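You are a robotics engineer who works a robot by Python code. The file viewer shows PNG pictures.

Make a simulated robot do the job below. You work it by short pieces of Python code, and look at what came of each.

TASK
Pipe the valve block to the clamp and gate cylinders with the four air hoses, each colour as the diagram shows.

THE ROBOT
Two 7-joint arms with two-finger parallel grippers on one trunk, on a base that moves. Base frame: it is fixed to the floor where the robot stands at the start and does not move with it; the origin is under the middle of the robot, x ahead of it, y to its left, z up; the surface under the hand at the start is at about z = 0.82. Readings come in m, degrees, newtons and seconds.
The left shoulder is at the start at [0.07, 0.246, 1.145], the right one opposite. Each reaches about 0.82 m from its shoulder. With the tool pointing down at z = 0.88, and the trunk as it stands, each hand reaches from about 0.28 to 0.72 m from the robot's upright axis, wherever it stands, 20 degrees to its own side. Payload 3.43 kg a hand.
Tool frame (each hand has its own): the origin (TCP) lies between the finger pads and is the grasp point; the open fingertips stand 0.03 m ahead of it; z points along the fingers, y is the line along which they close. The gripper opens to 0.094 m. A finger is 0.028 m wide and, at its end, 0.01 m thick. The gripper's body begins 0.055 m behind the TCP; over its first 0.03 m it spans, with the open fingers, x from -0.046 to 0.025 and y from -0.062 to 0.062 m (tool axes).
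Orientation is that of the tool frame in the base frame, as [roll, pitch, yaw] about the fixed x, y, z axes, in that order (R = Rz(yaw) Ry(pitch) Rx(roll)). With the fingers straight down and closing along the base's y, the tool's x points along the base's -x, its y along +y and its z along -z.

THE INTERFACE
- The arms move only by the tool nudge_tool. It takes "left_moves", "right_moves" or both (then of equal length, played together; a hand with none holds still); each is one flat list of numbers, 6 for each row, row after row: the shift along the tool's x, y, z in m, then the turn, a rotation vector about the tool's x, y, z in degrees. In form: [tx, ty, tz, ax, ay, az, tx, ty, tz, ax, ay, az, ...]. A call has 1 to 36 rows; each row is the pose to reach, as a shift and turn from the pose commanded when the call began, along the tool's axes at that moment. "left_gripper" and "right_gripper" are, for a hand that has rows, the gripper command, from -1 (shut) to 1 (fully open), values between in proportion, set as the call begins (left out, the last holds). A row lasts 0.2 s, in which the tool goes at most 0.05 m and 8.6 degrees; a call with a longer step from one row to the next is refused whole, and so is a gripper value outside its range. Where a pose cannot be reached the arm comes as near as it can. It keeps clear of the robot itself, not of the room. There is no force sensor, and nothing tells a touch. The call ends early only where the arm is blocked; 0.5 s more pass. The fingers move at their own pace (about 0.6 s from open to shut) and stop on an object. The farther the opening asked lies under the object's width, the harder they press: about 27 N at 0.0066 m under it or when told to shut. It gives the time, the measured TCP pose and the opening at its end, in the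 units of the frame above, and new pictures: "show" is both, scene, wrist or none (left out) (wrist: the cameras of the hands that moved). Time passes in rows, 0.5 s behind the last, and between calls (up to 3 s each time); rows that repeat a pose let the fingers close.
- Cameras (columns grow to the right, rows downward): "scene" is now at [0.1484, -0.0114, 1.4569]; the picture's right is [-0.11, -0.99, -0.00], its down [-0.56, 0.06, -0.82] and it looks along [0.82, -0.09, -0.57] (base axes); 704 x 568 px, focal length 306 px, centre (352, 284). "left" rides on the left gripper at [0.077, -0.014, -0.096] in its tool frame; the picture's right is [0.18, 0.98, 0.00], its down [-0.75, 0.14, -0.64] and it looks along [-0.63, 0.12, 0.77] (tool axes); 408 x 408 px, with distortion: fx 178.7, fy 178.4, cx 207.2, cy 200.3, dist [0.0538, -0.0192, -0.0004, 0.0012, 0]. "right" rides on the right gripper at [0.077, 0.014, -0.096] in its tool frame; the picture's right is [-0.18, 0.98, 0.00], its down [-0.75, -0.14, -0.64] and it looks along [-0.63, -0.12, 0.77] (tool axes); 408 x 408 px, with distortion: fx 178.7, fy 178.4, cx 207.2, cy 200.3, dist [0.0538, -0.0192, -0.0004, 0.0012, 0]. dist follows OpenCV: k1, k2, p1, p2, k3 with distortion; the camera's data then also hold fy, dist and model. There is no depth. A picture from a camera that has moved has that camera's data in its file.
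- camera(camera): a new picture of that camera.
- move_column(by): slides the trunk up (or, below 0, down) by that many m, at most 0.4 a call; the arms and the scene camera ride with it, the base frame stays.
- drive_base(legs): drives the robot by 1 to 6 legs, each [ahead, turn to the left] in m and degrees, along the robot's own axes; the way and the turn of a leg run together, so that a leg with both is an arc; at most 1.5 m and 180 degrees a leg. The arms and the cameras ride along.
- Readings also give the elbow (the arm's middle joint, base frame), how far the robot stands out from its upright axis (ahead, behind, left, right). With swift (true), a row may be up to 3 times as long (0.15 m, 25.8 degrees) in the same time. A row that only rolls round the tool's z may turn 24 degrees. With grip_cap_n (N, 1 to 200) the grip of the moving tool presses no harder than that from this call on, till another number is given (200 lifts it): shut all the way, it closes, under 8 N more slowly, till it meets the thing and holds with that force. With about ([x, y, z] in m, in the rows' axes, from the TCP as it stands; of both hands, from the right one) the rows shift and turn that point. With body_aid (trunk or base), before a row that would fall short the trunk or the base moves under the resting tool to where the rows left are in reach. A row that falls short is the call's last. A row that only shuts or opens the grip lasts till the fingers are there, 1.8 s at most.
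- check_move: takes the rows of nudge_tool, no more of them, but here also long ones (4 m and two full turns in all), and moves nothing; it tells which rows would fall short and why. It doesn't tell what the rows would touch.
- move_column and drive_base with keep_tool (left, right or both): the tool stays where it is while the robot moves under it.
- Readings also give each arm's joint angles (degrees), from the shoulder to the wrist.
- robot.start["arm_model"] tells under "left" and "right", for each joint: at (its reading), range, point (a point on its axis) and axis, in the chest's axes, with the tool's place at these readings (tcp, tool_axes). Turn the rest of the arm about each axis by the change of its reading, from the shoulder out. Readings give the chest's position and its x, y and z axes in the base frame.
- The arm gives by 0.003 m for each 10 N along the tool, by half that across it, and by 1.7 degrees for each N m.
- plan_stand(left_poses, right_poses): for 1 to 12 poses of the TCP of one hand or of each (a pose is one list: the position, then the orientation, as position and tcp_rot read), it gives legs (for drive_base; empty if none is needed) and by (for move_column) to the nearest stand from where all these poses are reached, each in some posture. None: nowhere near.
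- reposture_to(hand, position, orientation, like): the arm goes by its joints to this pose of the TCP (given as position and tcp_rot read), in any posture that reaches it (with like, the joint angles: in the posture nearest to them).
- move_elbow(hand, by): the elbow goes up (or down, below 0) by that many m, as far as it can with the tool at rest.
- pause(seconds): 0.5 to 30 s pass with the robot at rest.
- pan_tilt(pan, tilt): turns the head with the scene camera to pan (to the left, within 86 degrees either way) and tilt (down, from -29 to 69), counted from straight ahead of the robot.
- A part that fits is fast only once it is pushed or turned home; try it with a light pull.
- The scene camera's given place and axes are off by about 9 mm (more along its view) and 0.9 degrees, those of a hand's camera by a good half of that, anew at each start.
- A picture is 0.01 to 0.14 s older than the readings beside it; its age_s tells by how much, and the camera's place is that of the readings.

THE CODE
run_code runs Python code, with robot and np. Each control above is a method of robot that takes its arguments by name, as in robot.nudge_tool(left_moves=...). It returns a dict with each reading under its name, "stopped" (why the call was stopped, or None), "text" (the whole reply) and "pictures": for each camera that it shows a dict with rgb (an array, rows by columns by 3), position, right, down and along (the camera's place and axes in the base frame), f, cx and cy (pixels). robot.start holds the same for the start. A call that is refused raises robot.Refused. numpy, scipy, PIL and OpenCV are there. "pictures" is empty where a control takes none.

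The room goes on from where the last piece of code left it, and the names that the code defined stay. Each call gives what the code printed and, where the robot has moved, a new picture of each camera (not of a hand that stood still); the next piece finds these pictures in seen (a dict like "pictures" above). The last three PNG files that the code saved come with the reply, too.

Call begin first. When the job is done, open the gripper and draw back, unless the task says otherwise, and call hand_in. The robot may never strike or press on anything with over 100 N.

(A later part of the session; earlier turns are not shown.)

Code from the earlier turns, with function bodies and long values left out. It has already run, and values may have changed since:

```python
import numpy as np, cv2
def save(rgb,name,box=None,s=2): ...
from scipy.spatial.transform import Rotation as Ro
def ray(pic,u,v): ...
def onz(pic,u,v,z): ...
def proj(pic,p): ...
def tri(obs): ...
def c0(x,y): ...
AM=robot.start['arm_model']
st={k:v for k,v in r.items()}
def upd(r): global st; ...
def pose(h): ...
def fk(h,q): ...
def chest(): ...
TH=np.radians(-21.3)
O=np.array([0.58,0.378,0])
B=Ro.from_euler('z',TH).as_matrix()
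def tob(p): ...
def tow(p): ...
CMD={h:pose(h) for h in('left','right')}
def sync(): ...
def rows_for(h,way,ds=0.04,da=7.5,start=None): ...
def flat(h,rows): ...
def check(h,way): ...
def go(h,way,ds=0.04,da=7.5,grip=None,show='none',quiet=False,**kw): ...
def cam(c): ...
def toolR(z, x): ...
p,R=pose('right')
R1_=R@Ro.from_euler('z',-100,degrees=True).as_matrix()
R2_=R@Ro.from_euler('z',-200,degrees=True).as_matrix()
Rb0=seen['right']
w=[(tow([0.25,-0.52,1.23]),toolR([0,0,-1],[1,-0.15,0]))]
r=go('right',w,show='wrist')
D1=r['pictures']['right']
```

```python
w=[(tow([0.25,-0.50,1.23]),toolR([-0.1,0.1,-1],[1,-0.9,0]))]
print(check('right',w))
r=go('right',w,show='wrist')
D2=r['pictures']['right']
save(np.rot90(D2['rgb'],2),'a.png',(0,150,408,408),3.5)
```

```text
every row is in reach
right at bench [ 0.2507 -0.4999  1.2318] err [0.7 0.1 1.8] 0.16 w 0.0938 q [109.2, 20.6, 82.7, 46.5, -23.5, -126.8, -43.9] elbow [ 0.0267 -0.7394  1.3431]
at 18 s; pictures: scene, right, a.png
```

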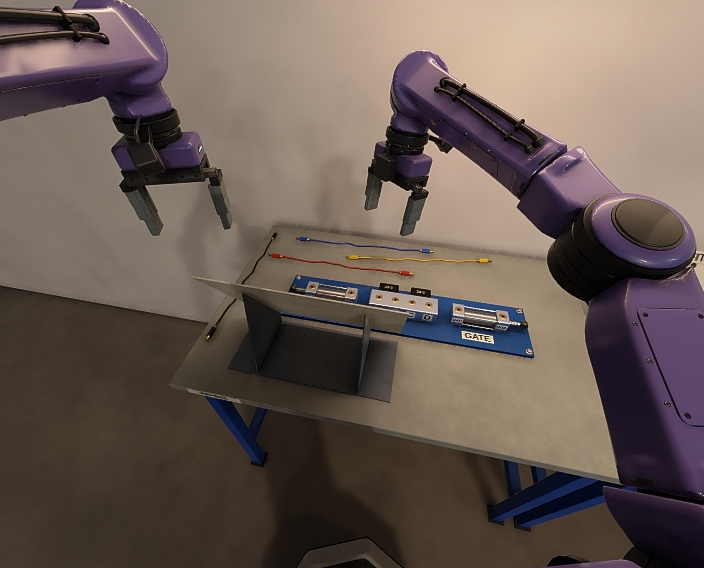

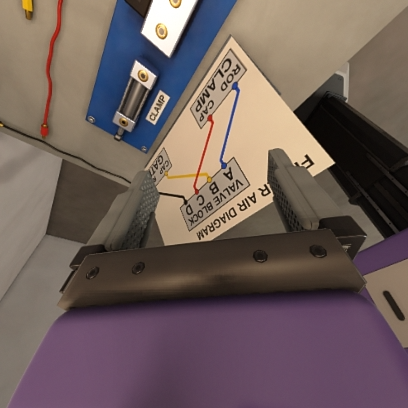

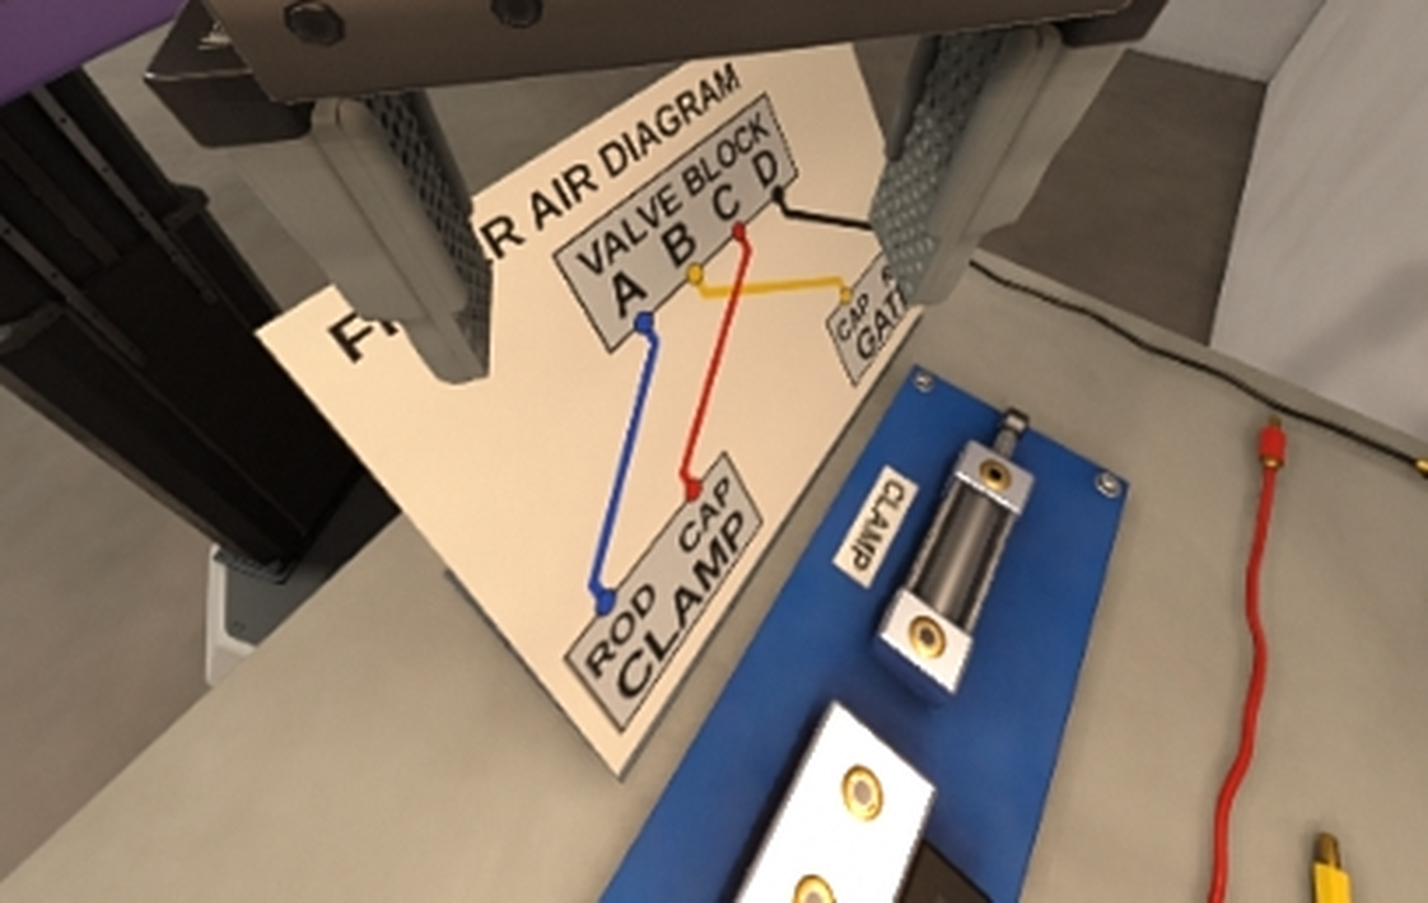

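```python
save(np.clip(Rb0['rgb'].astype(float)*1.0/255,0,1)**0.6*255,'a.png',(0,80,240,400),4)
save(np.clip(D2['rgb'].astype(float)*1.0/255,0,1)**0.6*255,'b.png',(260,30,408,380),4)
for pic in (Rb0,D2):
    for x in (0.0,0.1,0.2):
        print(x,[proj(pic,[x,0,z]).round(0) for z in (0.3,0.82,1.1,1.25)])
```

```text
0.0 [array([157., 149.]), array([130., 204.]), array([ 97., 269.]), array([ 63., 335.])]
0.1 [array([157., 133.]), array([127., 184.]), array([ 88., 249.]), array([ 45., 319.])]
0.2 [array([157., 115.]), array([124., 160.]), array([ 76., 221.]), array([ 19., 296.])]
0.0 [array([305., 116.]), array([360., 178.]), array([424., 249.]), array([476., 314.])]
0.1 [array([289., 111.]), array([337., 172.]), array([394., 245.]), array([448., 315.])]
0.2 [array([273., 106.]), array([312., 166.]), array([362., 239.]), array([412., 313.])]
at 18 s; pictures: a.png, b.png
```

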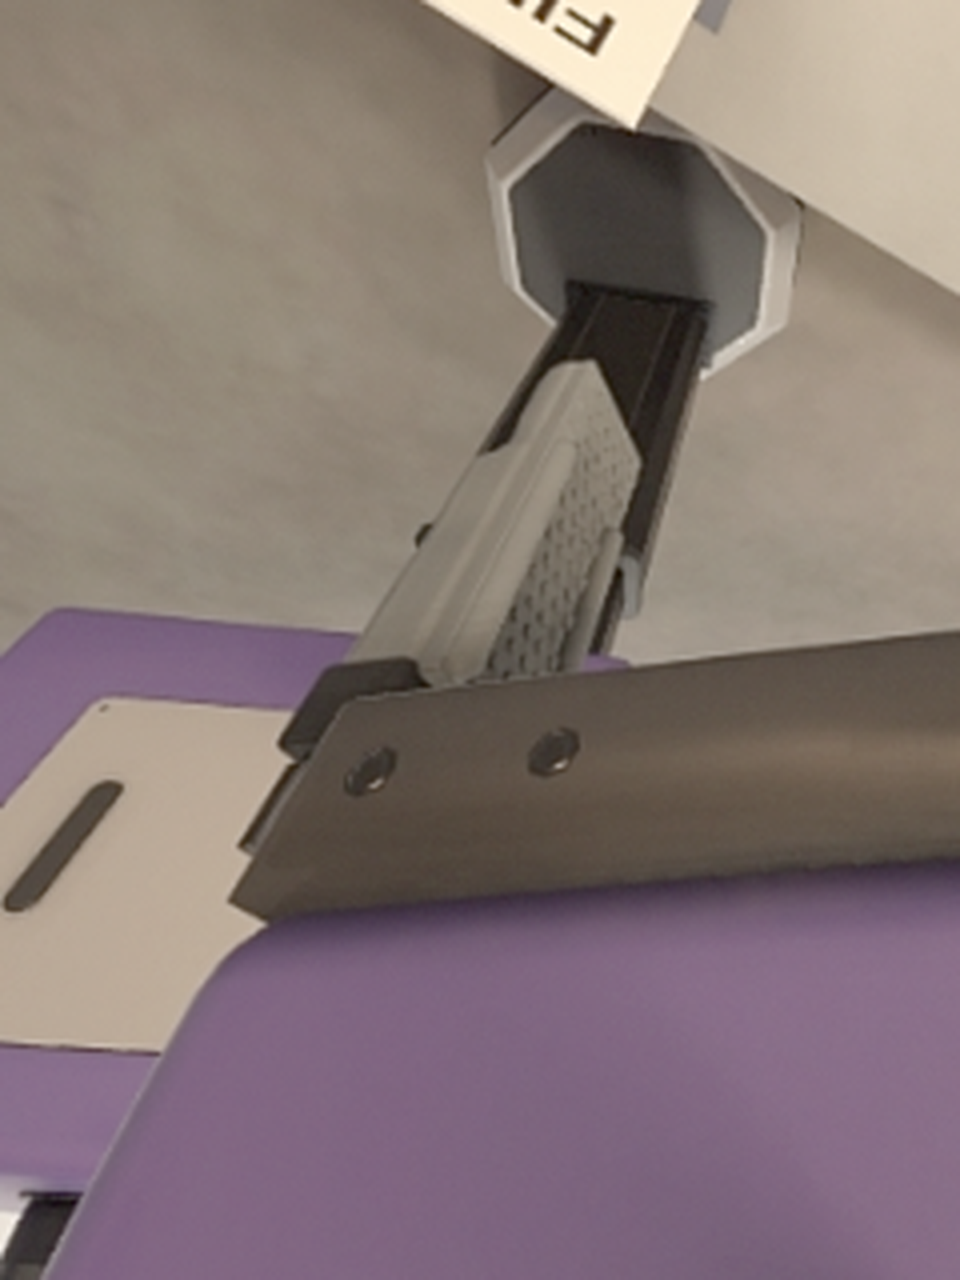

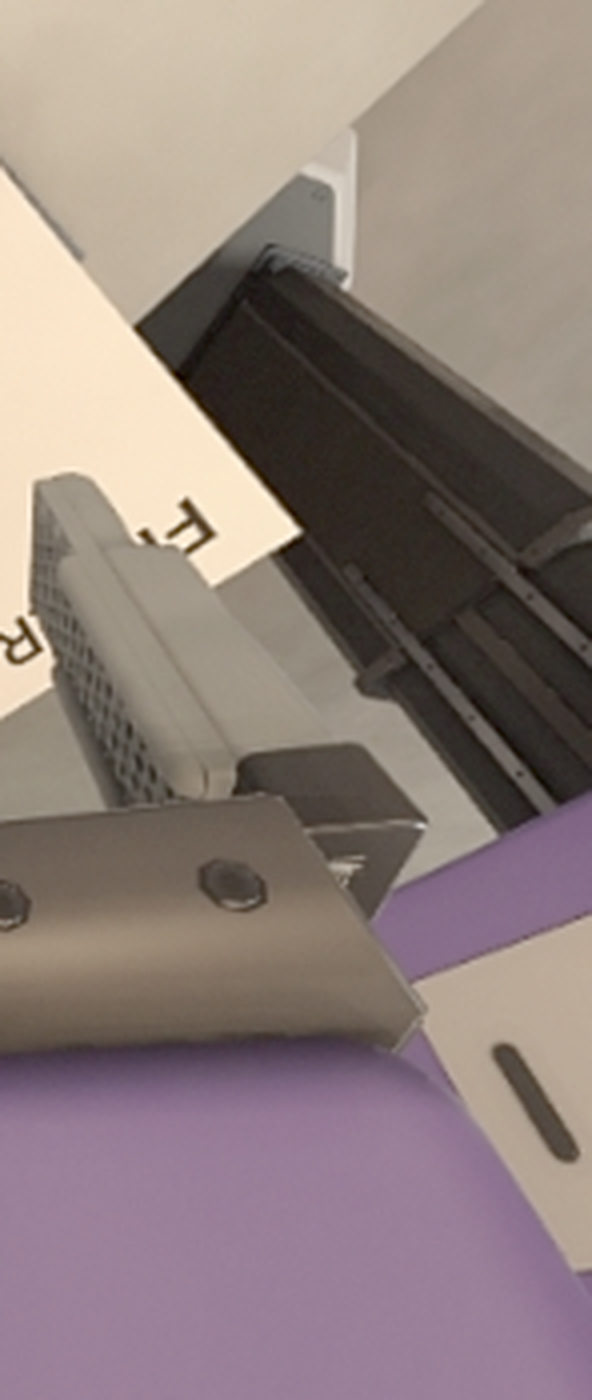

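```python
print('slot',tri([(Rb0,28.3,277.5),(D2,385.8,293.3)]),tri([(Rb0,3.8,305.8),(D2,402,318.3)]))
def onx(pic,u,v,x):
    o,d=ray(pic,u,v); return o+d*(x-o[0])/d[0]
for x in(0.13,0.16,0.19): print('chest corners',onx(Rb0,13,232.5,x),onx(Rb0,157,245,x),onx(Rb0,25,255,x))
print('col',onz(Rb0,142,151,0.3),onz(Rb0,178,156,0.3),onz(Rb0,142,151,0.2),onz(Rb0,178,156,0.2))
print('collar',tri([(Rb0,157,220),(D2,408,158)]))
S2=seen['scene']
for n,(u,v) in dict(legFL=(260,460),legFR=(496,515),legN=(522,522)).items(): print(n,tob(onz(S2,u,v,0)))
for n,(u,v) in dict(FL=(169,384),BL=(274,224),BR=(563,258),FR=(657,488)).items(): print(n,tob(onz(S2,u,v,0.82)))
save(S2['rgb'],'a.png',(180,210,560,380),4)
save(S2['rgb'],'b.png',(150,360,704,568),2.5)
```

```text
slot (array([0.1378, 0.055 , 1.1959]), [0.004199984167884063, 0.004199984167884074]) (array([0.1353, 0.0579, 1.2448]), [0.0018770197481331543, 0.001877019748133213])
chest corners [0.13   0.1542 1.094 ] [ 0.13   -0.1656  1.0922] [0.13   0.0933 1.1462]
chest corners [0.16   0.1254 1.1147] [ 0.16   -0.1702  1.113 ] [0.16   0.0691 1.163 ]
chest corners [0.19   0.0966 1.1354] [ 0.19   -0.1749  1.1339] [0.19   0.0449 1.1797]
col [-0.0283  0.0943  0.3   ] [-0.0227 -0.1303  0.3   ] [-0.0803  0.1244  0.2   ] [-0.0742 -0.1212  0.2   ]
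collar (array([-0.0828, -0.1054,  0.8148]), [0.00041912925061595845, 0.00041912925061601125])
legFL [ 0.0586 -0.0344  0.    ]
legFR [ 0.0594 -1.0607  0.    ]
legN [ 0.0563 -1.1605  0.    ]
FL [0.003  0.0021 0.82  ]
BL [0.7319 0.0081 0.82  ]
BR [ 0.7335 -1.1193  0.82  ]
FR [-0.0035 -1.1032  0.82  ]
at 18 s; pictures: a.png, b.png
```

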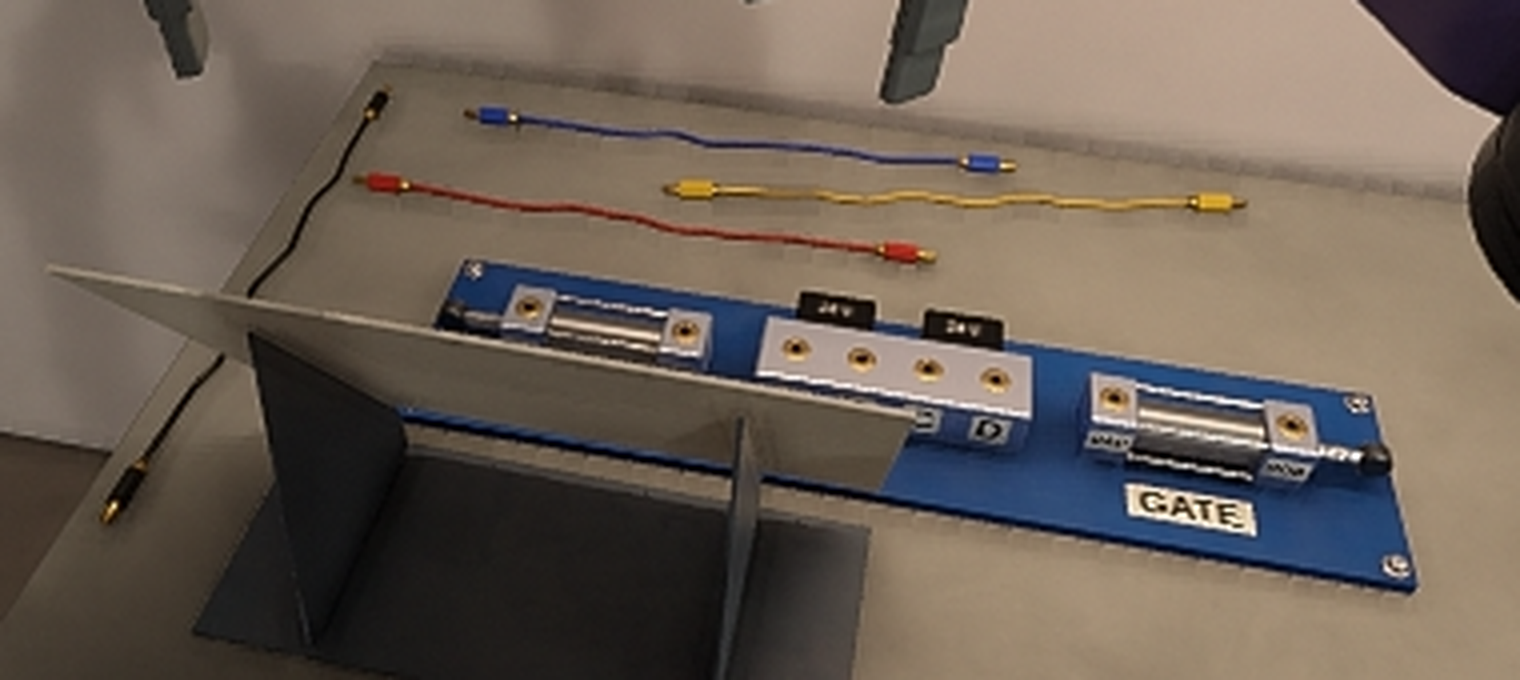

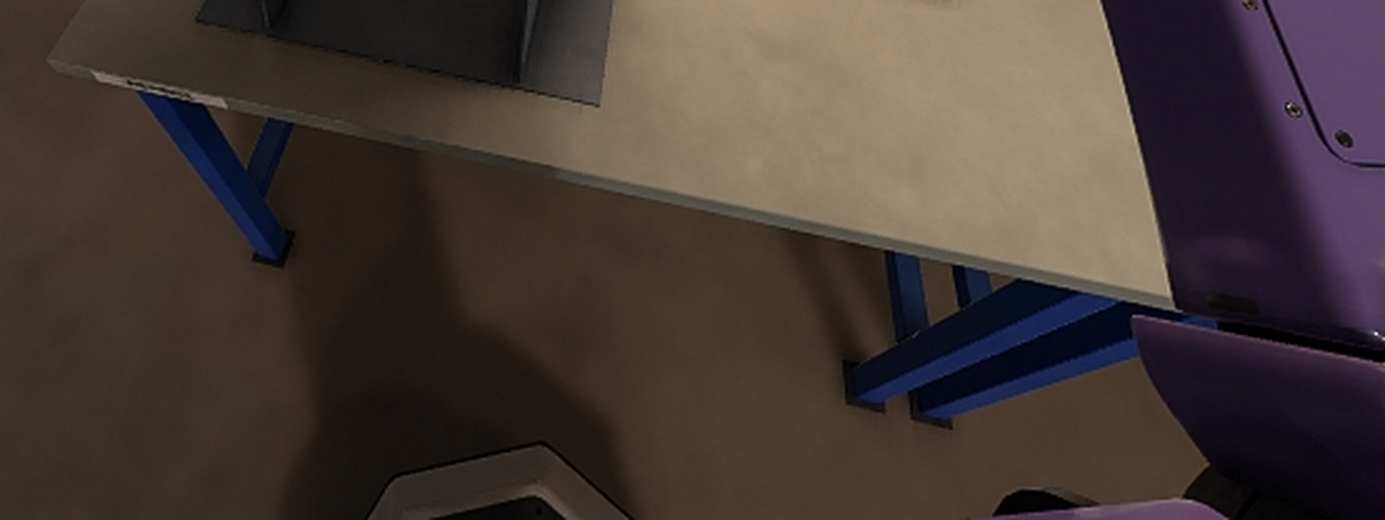

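```python
pl,Rl=pose('left')
w=[(np.array([0.36,0.30,1.27]),Rl)]
print(check('left',w)); go('left',w)
VIEWS=[D1,D2]
def look(p,z,x,store=True,**kw):
    w=[(tow(p),toolR(z,x))]
    t=check('right',w)
    if 'every row' not in t: print(t); return None
    r=go('right',w,**kw)
    if r.get('bad'): return None
    pic=cam('right'); pic['tool']=pose('right')
    if store: VIEWS.append(pic)
    return pic
look([0.27,-0.72,1.22],[0,0,-1],[1,0,0])
look([0.27,-0.72,1.05],[0,0,-1],[1,0,0])
look([0.27,-0.72,1.02],[0.5,0,-1],[1,0,0])
look([0.27,-0.70,1.02],[0.2,0.4,-1],[0,1,0])
look([0.30,-0.74,1.02],[0.2,0,-1],[0.5,-1,0])
def sheet(pics,name,s=1,cols=3):
    ims=[np.asarray(p['rgb'] if isinstance(p,dict) else p) for p in pics]
    while len(ims)%cols: ims.append(np.zeros_like(ims[0]))
    save(np.vstack([np.hstack(ims[i:i+cols]) for i in range(0,len(ims),cols)]),name,None,s)
sheet(VIEWS[2:],'a.png',1.2)
```

```text
every row is in reach
left at bench [-0.1791 -0.1534  1.2707] err [-2.5 -0.9  0.7] 0.14 w 0.094 q [170.7, 69.2, 40.4, 121.6, -9.6, -128.8, 90.8] elbow [-0.4828 -0.0476  1.3719]
right at bench [ 0.2708 -0.7195  1.2209] err [0.8 0.5 0.9] 0.22 w 0.0938 q [106.9, 53.3, 91.3, 70.3, -33.5, -137.0, -89.1] elbow [ 0.0042 -0.8968  1.3099]
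right at bench [ 0.2701 -0.7214  1.0522] err [ 0.1 -1.4  2.2] 0.22 w 0.0938 q [88.2, 58.5, 91.9, 78.6, -55.4, -109.9, -103.1] elbow [-0.001  -0.9191  1.2417]
right at bench [ 0.2709 -0.72    1.0214] err [0.9 0.  1.4] 0.31 w 0.0938 q [83.0, 70.5, 89.6, 102.1, -93.4, -81.1, -98.3] elbow [-0.0357 -0.9659  1.2306]
right hand would fall short: row 1 (row 1: joint 7 at its end (1 is at the shoulder); short by 0.007 m and 33.0 degrees; another posture of the arm reaches the last pose; with body_aid the robot looks for a place from which the rows are in reach)
right at bench [ 0.3011 -0.7398  1.0223] err [1.1 0.2 2.3] 0.16 w 0.0938 q [84.3, 61.8, 91.6, 80.8, -71.7, -92.8, -47.0] elbow [-0.0088 -0.9298  1.2323]
at 27 s; pictures: scene, right, left, a.png
```

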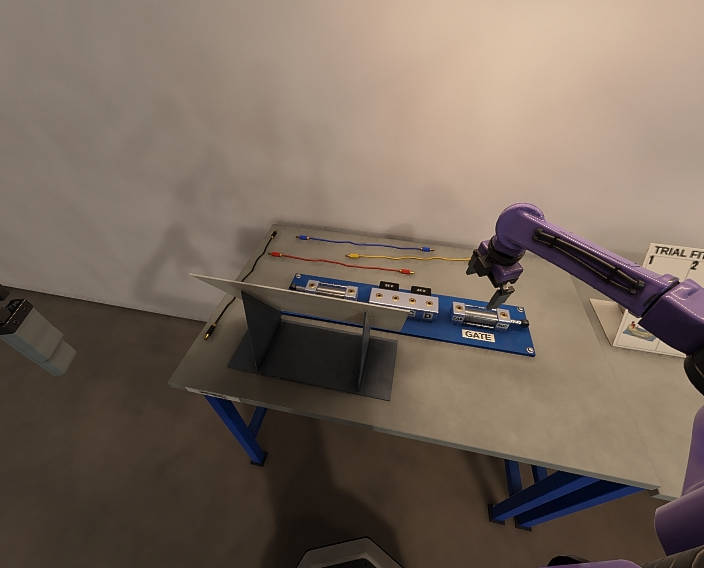

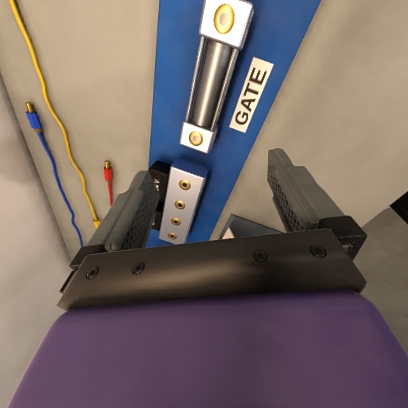

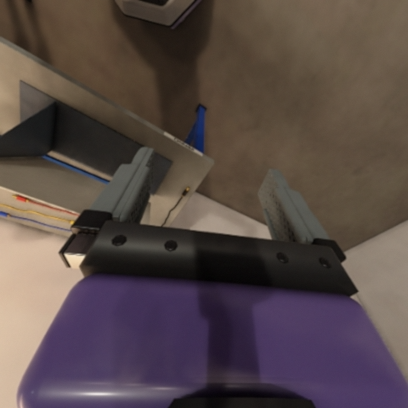

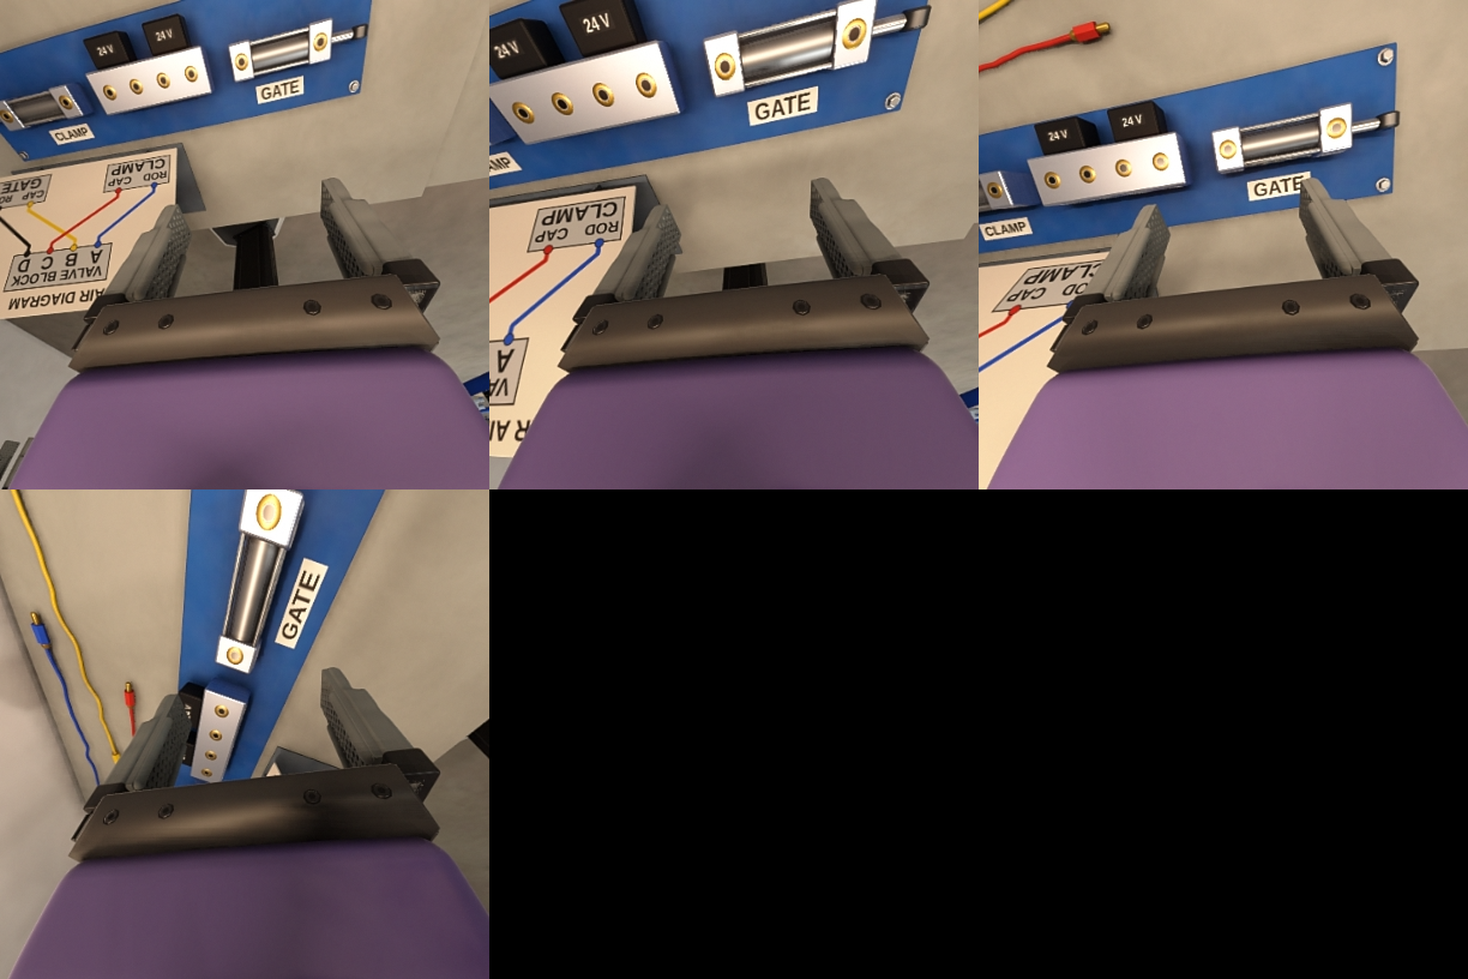

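```python
n0=len(VIEWS)
look([0.33,-0.70,1.00],[0.3,0.5,-1],[0,-1,0])
look([0.30,-0.76,1.02],[0.3,0.2,-1],[-1,-0.7,0])
look([0.28,-0.78,1.00],[0.7,0.2,-1],[-1,-0.2,0])
look([0.30,-0.76,1.02],[0.3,0.2,-1],[0,-1,0],store=False)
look([0.32,-0.72,0.97],[1,0.5,-1],[1,0,0])
look([0.44,-0.60,0.95],[1,0.3,-0.7],[1,0.3,0])
sheet(VIEWS[n0:],'a.png',1.2)
save(VIEWS[-1]['rgb'],'b.png',(50,0,350,220),4)
```

```text
right at bench [ 0.3317 -0.7011  1.0019] err [ 1.7 -1.1  1.9] 0.24 w 0.0938 q [76.7, 62.2, 95.6, 73.5, -60.7, -65.4, -49.0] elbow [-0.0128 -0.9353  1.2144]
right at bench [ 0.3003 -0.7589  1.0228] err [0.3 1.1 2.8] 0.1 w 0.0938 q [87.0, 70.9, 86.5, 86.1, -70.7, -75.4, 23.0] elbow [-0.0381 -0.9677  1.2376]
right at bench [ 0.2804 -0.7799  1.0032] err [0.4 0.1 3.2] 0.32 w 0.0938 q [84.0, 83.2, 82.1, 103.9, -101.5, -53.3, 57.4] elbow [-0.0881 -1.0101  1.2376]
right at bench [ 0.3008 -0.7588  1.0215] err [0.8 1.2 1.5] 0.19 w 0.0938 q [89.4, 71.1, 84.8, 86.2, -69.7, -76.0, -33.5] elbow [-0.0397 -0.9682  1.2365]
right at bench [ 0.3209 -0.7192  0.972 ] err [0.9 0.8 2. ] 0.41 w 0.0938 q [82.4, 74.1, 77.2, 96.1, -117.4, -31.1, -95.3] elbow [-0.0511 -0.9788  1.2131]
right at bench [ 0.4408 -0.5998  0.9531] err [0.8 0.2 3.1] 0.28 w 0.0938 q [81.7, 37.3, 71.6, 56.4, -132.4, -26.5, -105.4] elbow [ 0.034  -0.8215  1.1867]
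at 39 s; pictures: scene, right, a.png, b.png
```

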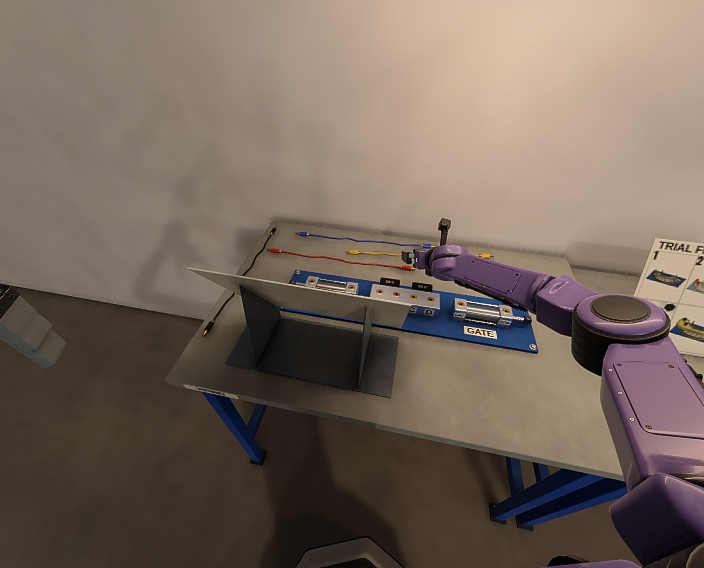

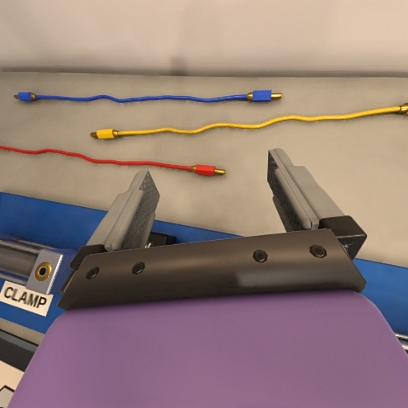

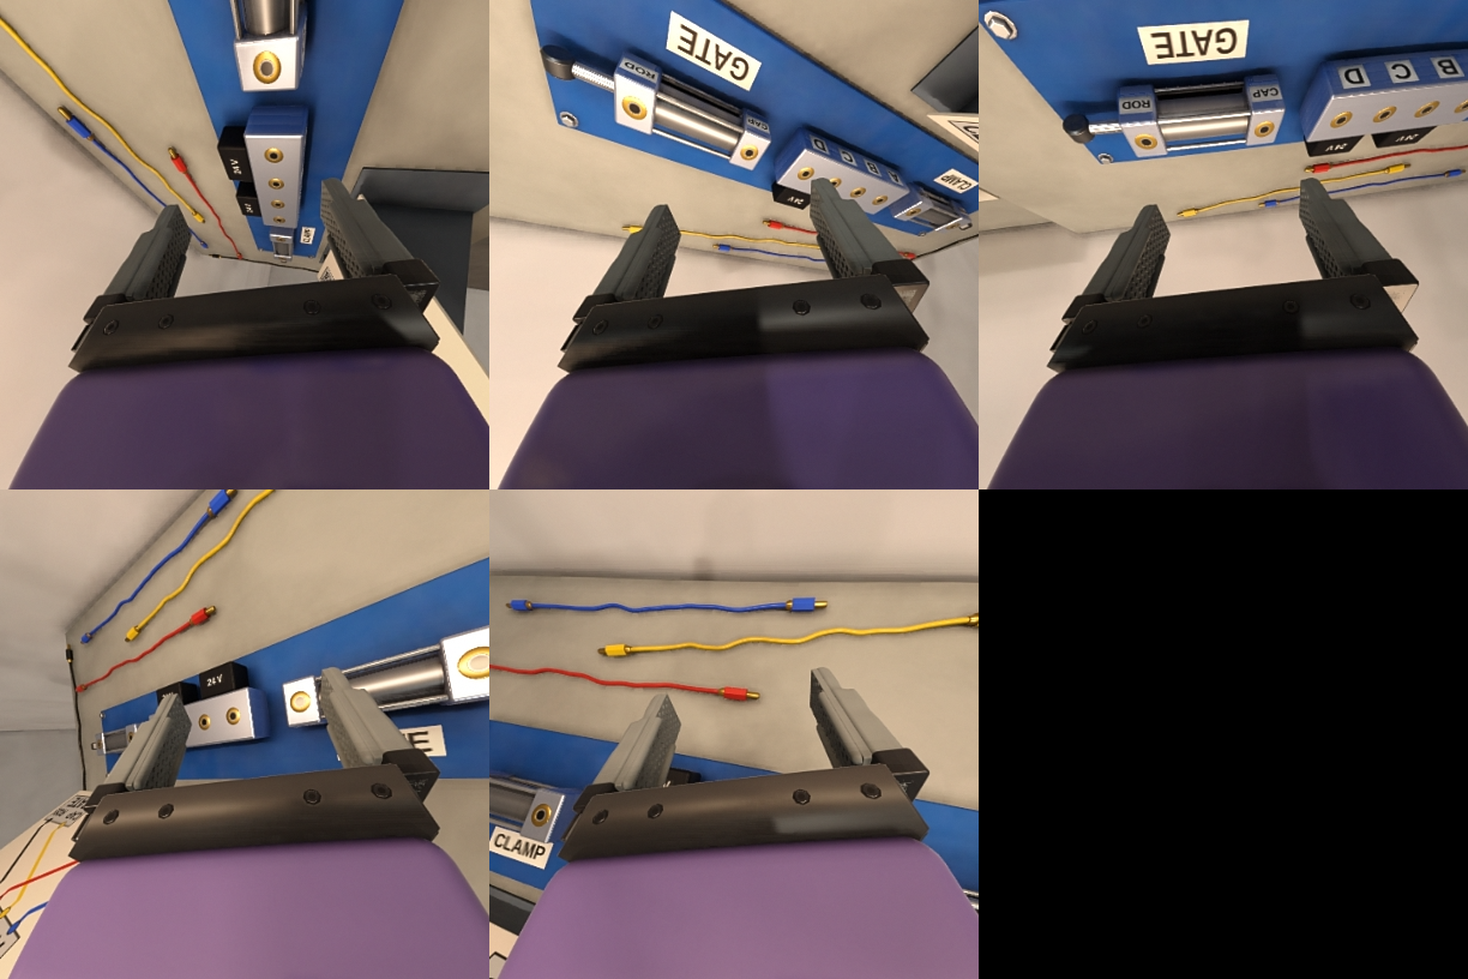

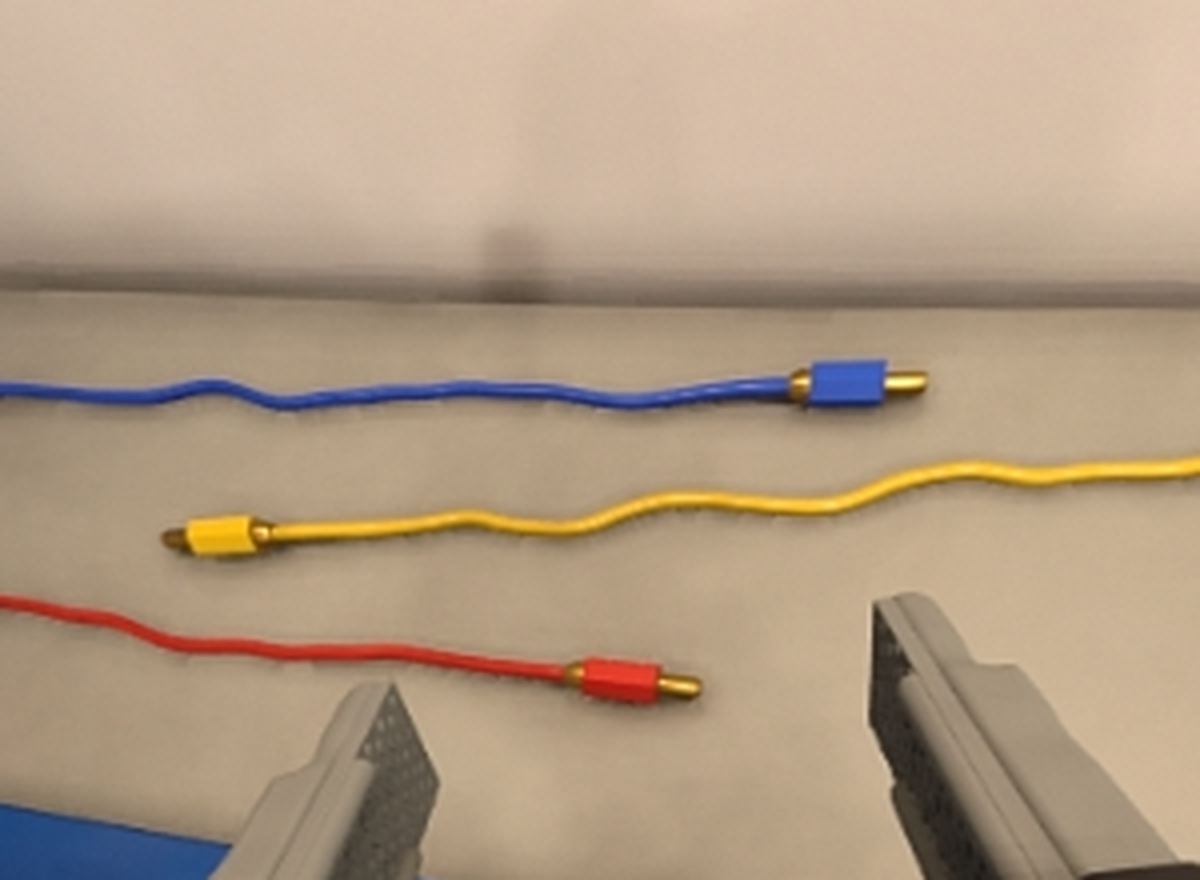

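```python
go('right',[(tow([0.33,-0.68,1.05]),toolR([1,0.3,-1],[1,0,0]))])
print(st['chest position'])
PORT0={'cR':[0.345,-0.30,0.88],'cC':[0.345,-0.405,0.88],'A':[0.345,-0.495,0.88],'B':[0.345,-0.54,0.88],'C':[0.345,-0.585,0.88],'D':[0.345,-0.63,0.88],'gC':[0.345,-0.72,0.88],'gR':[0.345,-0.83,0.88]}
def rings(pic,dbg=False):
    im=np.asarray(pic['rgb']).astype(np.float32)
    U=4
    big=cv2.resize(im,None,fx=U,fy=U,interpolation=cv2.INTER_CUBIC)
    s=(big[...,0]*0.5+big[...,1]*0.5-big[...,2])
    m=((s>42)&(big[...,1]>0.55*big[...,0])).astype(np.uint8)
    m=cv2.morphologyEx(m,cv2.MORPH_CLOSE,np.ones((5,5),np.uint8))
    cs,_=cv2.findContours(m,cv2.RETR_LIST,cv2.CHAIN_APPROX_NONE)
    out=[]
    for c in cs:
        A=cv2.contourArea(c)
        if A<25*U*U or A>1800*U*U or len(c)<20: continue
        if cv2.contourArea(c,True)>0: continue
        hull=cv2.convexHull(c)
        if len(hull)<6: continue
        (x,y),(w,h),an=cv2.fitEllipse(hull)
        if abs(A/(np.pi*w*h/4)-1)>0.15 or min(w,h)/max(w,h)<0.3: continue
        out.append(((x+0.5)/U-0.5,(y+0.5)/U-0.5,w/U,h/U,an))
    return out
for i,v in enumerate(VIEWS):
    print(i,[(tuple(tob(onz(v,x,y,0.88))[:2].round(3)),round(max(w,h))) for x,y,w,h,a in rings(v)])
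```

```text
right at bench [ 0.3305 -0.6799  1.0517] err [0.5 0.1 1.7] 0.34 w 0.0938 q [94.2, 68.6, 77.3, 99.0, -110.9, -53.7, -90.8] elbow [-0.0276 -0.958   1.234 ]
[0.0017, -0.0004, 1.2325]
0 [((np.float64(0.343), np.float64(-0.295)), 13), ((np.float64(0.343), np.float64(-0.412)), 14), ((np.float64(0.343), np.float64(-0.494)), 15), ((np.float64(0.342), np.float64(-0.541)), 15), ((np.float64(0.342), np.float64(-0.588)), 17), ((np.float64(0.342), np.float64(-0.636)), 18)]
1 [((np.float64(0.341), np.float64(-0.296)), 10), ((np.float64(0.34), np.float64(-0.412)), 14), ((np.float64(0.34), np.float64(-0.493)), 17)]
2 [((np.float64(0.344), np.float64(-0.417)), 14), ((np.float64(0.343), np.float64(-0.498)), 14), ((np.float64(0.343), np.float64(-0.545)), 15), ((np.float64(0.343), np.float64(-0.592)), 14), ((np.float64(0.342), np.float64(-0.639)), 14), ((np.float64(0.342), np.float64(-0.721)), 15), ((np.float64(0.341), np.float64(-0.839)), 17)]
3 [((np.float64(0.343), np.float64(-0.5)), 22), ((np.float64(0.343), np.float64(-0.546)), 23), ((np.float64(0.342), np.float64(-0.593)), 23), ((np.float64(0.342), np.float64(-0.639)), 23), ((np.float64(0.342), np.float64(-0.719)), 23), ((np.float64(0.341), np.float64(-0.836)), 29)]
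4 [((np.float64(0.342), np.float64(-0.421)), 14), ((np.float64(0.342), np.float64(-0.501)), 15), ((np.float64(0.342), np.float64(-0.547)), 16), ((np.float64(0.342), np.float64(-0.593)), 16), ((np.float64(0.341), np.float64(-0.639)), 16), ((np.float64(0.341), np.float64(-0.719)), 16), ((np.float64(0.34), np.float64(-0.835)), 19)]
5 [((np.float64(0.342), np.float64(-0.595)), 11), ((np.float64(0.342), np.float64(-0.641)), 13), ((np.float64(0.341), np.float64(-0.721)), 15), ((np.float64(0.587), np.float64(-0.681)), 12), ((np.float64(0.341), np.float64(-0.837)), 31)]
6 [((np.float64(0.342), np.float64(-0.594)), 13), ((np.float64(0.342), np.float64(-0.64)), 16), ((np.float64(0.567), np.float64(-0.687)), 14), ((np.float64(0.342), np.float64(-0.719)), 28)]
7 [((np.float64(0.34), np.float64(-0.546)), 14), ((np.float64(0.339), np.float64(-0.639)), 15), ((np.float64(0.34), np.float64(-0.719)), 17), ((np.float64(0.34), np.float64(-0.836)), 25)]
8 [((np.float64(0.339), np.float64(-0.834)), 20), ((np.float64(0.339), np.float64(-0.719)), 19), ((np.float64(0.34), np.float64(-0.638)), 21), ((np.float64(0.34), np.float64(-0.592)), 22), ((np.float64(0.34), np.float64(-0.545)), 23)]
9 [((np.float64(0.345), np.float64(-0.596)), 13), ((np.float64(0.344), np.float64(-0.641)), 15), ((np.float64(0.344), np.float64(-0.72)), 18)]
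10 [((np.float64(0.348), np.float64(-0.416)), 20), ((np.float64(0.599), np.float64(-0.612)), 8), ((np.float64(0.6), np.float64(-0.645)), 12)]
at 41 s; pictures: scene, right
```

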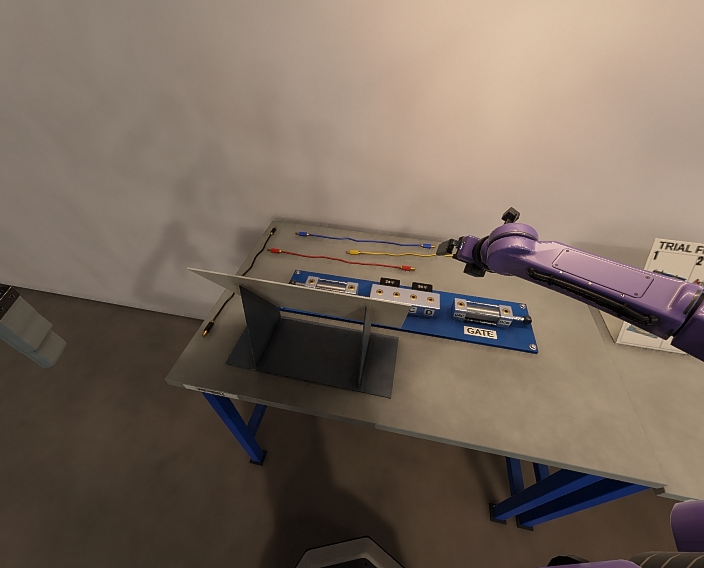

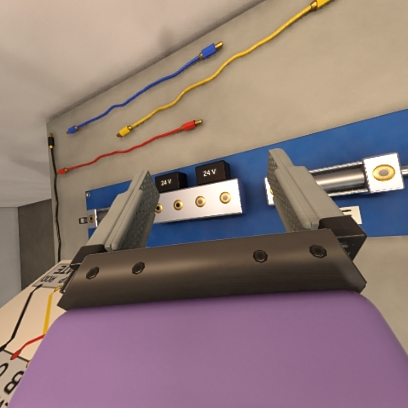

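```python
from scipy.optimize import least_squares
PORT0={'cR':[0.343,-0.30,0.877],'cC':[0.343,-0.418,0.877],'A':[0.342,-0.499,0.877],'B':[0.342,-0.546,0.877],'C':[0.342,-0.593,0.877],'D':[0.342,-0.639,0.877],'gC':[0.341,-0.72,0.877],'gR':[0.341,-0.836,0.877]}
names=list(PORT0)
def corr(pic,c):
    Rc=np.column_stack([pic['right'],pic['down'],pic['along']]).astype(float)
    u,_,vt=np.linalg.svd(Rc); Rc=u@vt
    R2=Rc@Ro.from_rotvec(c[3:6]).as_matrix()
    q=dict(pic); q['position']=np.array(pic['position'])+Rc@c[:3]; q['right'],q['down'],q['along']=R2.T
    return q
def projN(pic,Pn):
    c=(np.atleast_2d(Pn)-pic['position'])@np.column_stack([pic['right'],pic['down'],pic['along']])
    x=c[:,0]/c[:,2];y=c[:,1]/c[:,2]
    if pic.get('dist') is not None:
        k1,k2,p1,p2,k3=pic['dist'];r2=x*x+y*y;k=1+k1*r2+k2*r2*r2+k3*r2**3
        x,y=x*k+2*p1*x*y+p2*(r2+2*x*x), y*k+p1*(r2+2*y*y)+2*p2*x*y
    return np.column_stack([pic['cx']+pic['f']*x,pic['cy']+pic.get('fy',pic['f'])*y])
_a=np.linspace(0,2*np.pi,24,endpoint=False); CIRC=np.column_stack([np.cos(_a),np.sin(_a),0*_a])
def ringc(pic,p,rad=0.0105):
    q=projN(pic,p+rad*CIRC); x,y=q[:,0],q[:,1]; x1,y1=np.roll(x,-1),np.roll(y,-1); cr=x*y1-x1*y; A=cr.sum()/2
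    return np.array([((x+x1)*cr).sum(),((y+y1)*cr).sum()])/(6*A),abs(A)
def match(v,ports,c=np.zeros(6),tol=0.015):
    out=[]; vc=corr(v,c)
    for x,y,w,h,a in rings(v):
        for n,pp in ports.items():
            if np.linalg.norm(onz(vc,x,y,pp[2])-pp)<tol:
                A=ringc(vc,pp)[1]; out.append((n,np.array([x,y]),np.sqrt(np.pi*w*h/4/A)))
    return out
PW={n:tow(p) for n,p in PORT0.items()}
OBS=[(i,n,xy,s) for i,v in enumerate(VIEWS) for n,xy,s in match(v,PW)]
print(np.round([o[3] for o in OBS],2))
def res(x):
    c=x[:6]; pts=x[6:30].reshape(8,3); dv=x[30:].reshape(-1,6)
    vs=[corr(v,c+dv[i]) for i,v in enumerate(VIEWS)]
    r=[(ringc(vs[i],pts[names.index(n)])[0]-xy)/0.3 for i,n,xy,s in OBS]
    return np.concatenate(r+[c[:3]/0.005,c[3:]/0.01,(dv[:,:3]/0.0004).ravel(),(dv[:,3:]/0.002).ravel()])
x0=np.concatenate([np.zeros(6),np.array([PW[n] for n in names]).ravel(),np.zeros(6*len(VIEWS))])
sol=least_squares(res,x0,loss='soft_l1',x_scale=0.001)
CR=sol.x[:6]; print('corr mm',CR[:3]*1000,'deg',np.degrees(CR[3:]))
cov=np.linalg.inv(sol.jac.T@sol.jac); print('sd',np.sqrt(np.diag(cov))[:6]*[1000,1000,1000,57,57,57])
for n,p in zip(names,sol.x[6:30].reshape(8,3)): print(n,tob(p)); PW[n]=p
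print('px rms',np.sqrt(np.mean(sol.fun[:2*len(OBS)]**2))*0.3)
print((sol.x[30:].reshape(-1,6)*[1000,1000,1000,57,57,57]).round(2))
```

```text
[0.99 1.05 1.   0.98 1.01 1.   0.94 1.03 0.98 0.97 1.04 1.07 1.03 1.02 1.02 1.02 0.98 0.99 1.01 1.   1.   1.01 0.95 0.99 1.02 1.03 0.98 0.99 1.   0.98 1.04
 0.99 1.   0.94 0.98 0.97 1.   1.06 1.07 1.02 1.03 1.03 1.02 1.   0.97 0.98 1.02 0.98 0.95]
corr mm [ 0.1086 -0.2547 -3.5904] deg [-0.2275 -0.1278 -0.3419]
sd [0.6441 0.9077 0.9973 0.1658 0.1603 0.1355]
cR [ 0.3444 -0.2817  0.8641]
cC [ 0.3434 -0.4074  0.8741]
A [ 0.3434 -0.4904  0.8738]
B [ 0.3435 -0.5388  0.8743]
C [ 0.3434 -0.5869  0.8745]
D [ 0.3433 -0.635   0.8748]
gC [ 0.3433 -0.718   0.8752]
gR [ 0.3432 -0.8382  0.8755]
px rms 0.08226405782567713
[[-0.   -0.01  0.15 -0.06 -0.03  0.06]
 [-0.06  0.04 -0.02 -0.02 -0.01 -0.06]
 [-0.02 -0.1   0.03  0.04  0.04 -0.07]
 [ 0.03 -0.06 -0.1   0.05  0.02  0.02]
 [ 0.17 -0.13 -0.52  0.12 -0.    0.02]
 [-0.01  0.11  0.07 -0.07  0.02 -0.04]
 [ 0.29 -0.05 -0.07  0.02  0.09  0.04]
 [ 0.02  0.05  0.26 -0.06 -0.03  0.02]
 [-0.26 -0.04 -0.11  0.03 -0.06 -0.06]
 [-0.2   0.51  0.04 -0.23 -0.08  0.01]
 [ 0.06 -0.16  0.11  0.07  0.05  0.04]]
at 41 s; pictures: none, as the robot has not moved
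```

```python
PB={'cR':-0.2872,'cC':-0.4074,'A':-0.4905,'B':-0.5387,'C':-0.5868,'D':-0.635,'gC':-0.718,'gR':-0.8382}
PB={n:np.array([0.3434,b,0.8747]) for n,b in PB.items()}
def ortho(pic,c,half=0.05,px=0.0002,u=None,v=None,grid=0.01):
    # c: bench point; image right = u (default -b), image up = v (default +a)
    u=np.array([0,-1,0.]) if u is None else np.array(u,float); v=np.array([1,0,0.]) if v is None else np.array(v,float)
    hx,hy=(half,half) if np.isscalar(half) else half
    nx,ny=int(round(2*hx/px)),int(round(2*hy/px))
    X,Y=np.meshgrid((np.arange(nx)-nx/2)*px,(ny/2-np.arange(ny))*px)
    Pn=(np.array(c)+X[...,None]*u+Y[...,None]*v).reshape(-1,3)@B.T+O
    q=projN(pic,Pn).reshape(ny,nx,2).astype(np.float32)
    im=cv2.remap(np.asarray(pic['rgb']).astype(np.uint8),q[...,0],q[...,1],cv2.INTER_CUBIC)
    if grid:
        ov=im.copy()
        for k in range(-int(hx/grid),int(hx/grid)+1):
            x=int(round(nx/2+k*grid/px)); cv2.line(ov,(x,0),(x,ny),(0,255,0) if k==0 else (255,255,255),1)
        for k in range(-int(hy/grid),int(hy/grid)+1):
            y=int(round(ny/2+k*grid/px)); cv2.line(ov,(0,y),(nx,y),(0,255,0) if k==0 else (255,255,255),1)
        im=cv2.addWeighted(im,0.6,ov,0.4,0)
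    return im
VC=[corr(v,CR) for v in VIEWS]
sheet([ortho(VC[i],[0.525,-0.555,0.828],(0.05,0.03)) for i in (10,9,4,5,6,7)],'a.png',1)
for i in (10,9,4,5,6,7): print(tob(VC[i]['position']))
```

```text
[ 0.4082 -0.6239  1.0732]
[ 0.3149 -0.7889  1.0788]
[ 0.2963 -0.7327  1.1456]
[ 0.303  -0.8168  1.1237]
[ 0.3016 -0.8144  1.0511]
[ 0.203  -0.8081  1.0889]
at 41 s; pictures: a.png
```

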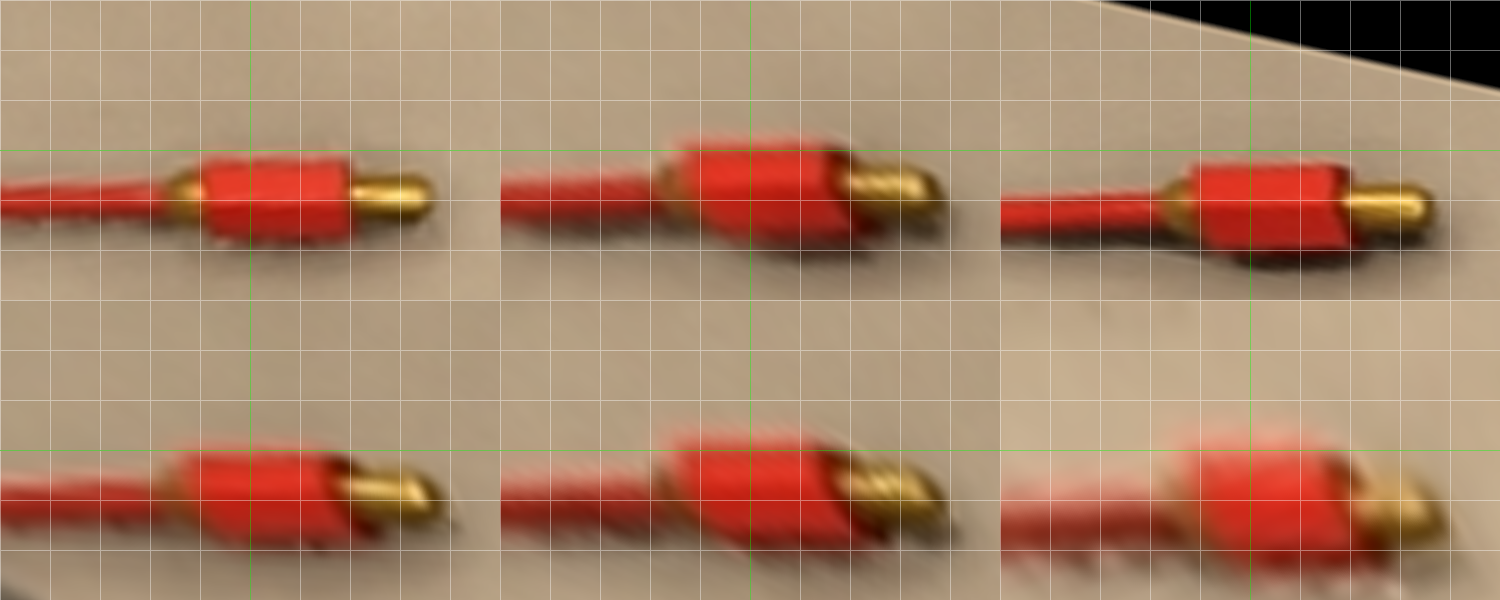

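```python
def toolcam(pic):
    # corrected camera expressed in the tool frame
    p,R=pic['tool']; q=corr(pic,CR); q['position']=R.T@(q['position']-p)
    for k in('right','down','along'): q[k]=R.T@q[k]
    return q
TCs=[toolcam(v) for v in VIEWS[2:]]
TC=dict(TCs[0])
for k in('position','right','down','along'): TC[k]=np.mean([t[k] for t in TCs],0); print(k,TC[k],np.std([t[k] for t in TCs],0))
def orthoT(rgb,c,u,v,half=(0.03,0.03),px=0.0001,grid=0.005,camT=None):
    camT=TC if camT is None else camT
    hx,hy=half; nx,ny=int(round(2*hx/px)),int(round(2*hy/px))
    X,Y=np.meshgrid((np.arange(nx)-nx/2)*px,(ny/2-np.arange(ny))*px)
    Pn=(np.array(c,float)+X[...,None]*np.array(u,float)+Y[...,None]*np.array(v,float)).reshape(-1,3)
    q=projN(camT,Pn).reshape(ny,nx,2).astype(np.float32)
    im=cv2.remap(np.asarray(rgb).astype(np.uint8),q[...,0],q[...,1],cv2.INTER_CUBIC); ov=im.copy()
    for k in range(-int(hx/grid),int(hx/grid)+1):
        x=int(round(nx/2+k*grid/px)); cv2.line(ov,(x,0),(x,ny),(0,255,0) if k==0 else (255,255,255),1)
    for k in range(-int(hy/grid),int(hy/grid)+1):
        y=int(round(ny/2+k*grid/px)); cv2.line(ov,(0,y),(nx,y),(0,255,0) if k==0 else (255,255,255),1)
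    return cv2.addWeighted(im,0.6,ov,0.4,0)
rgb=VIEWS[10]['rgb']
sheet([orthoT(rgb,[0,y,0.015],[1,0,0],[0,0,1],(0.03,0.035)) for y in(-0.047,0.047)],'a.png',1,2)
```

```text
position [ 0.0788  0.0144 -0.0991] [0.0007 0.0009 0.0009]
right [-0.1818  0.9833  0.0056] [0.0008 0.0002 0.0013]
down [-0.7521 -0.1354 -0.645 ] [0.0007 0.0009 0.0008]
along [-0.6335 -0.1215  0.7642] [0.0009 0.0013 0.0007]
at 41 s; pictures: a.png
```

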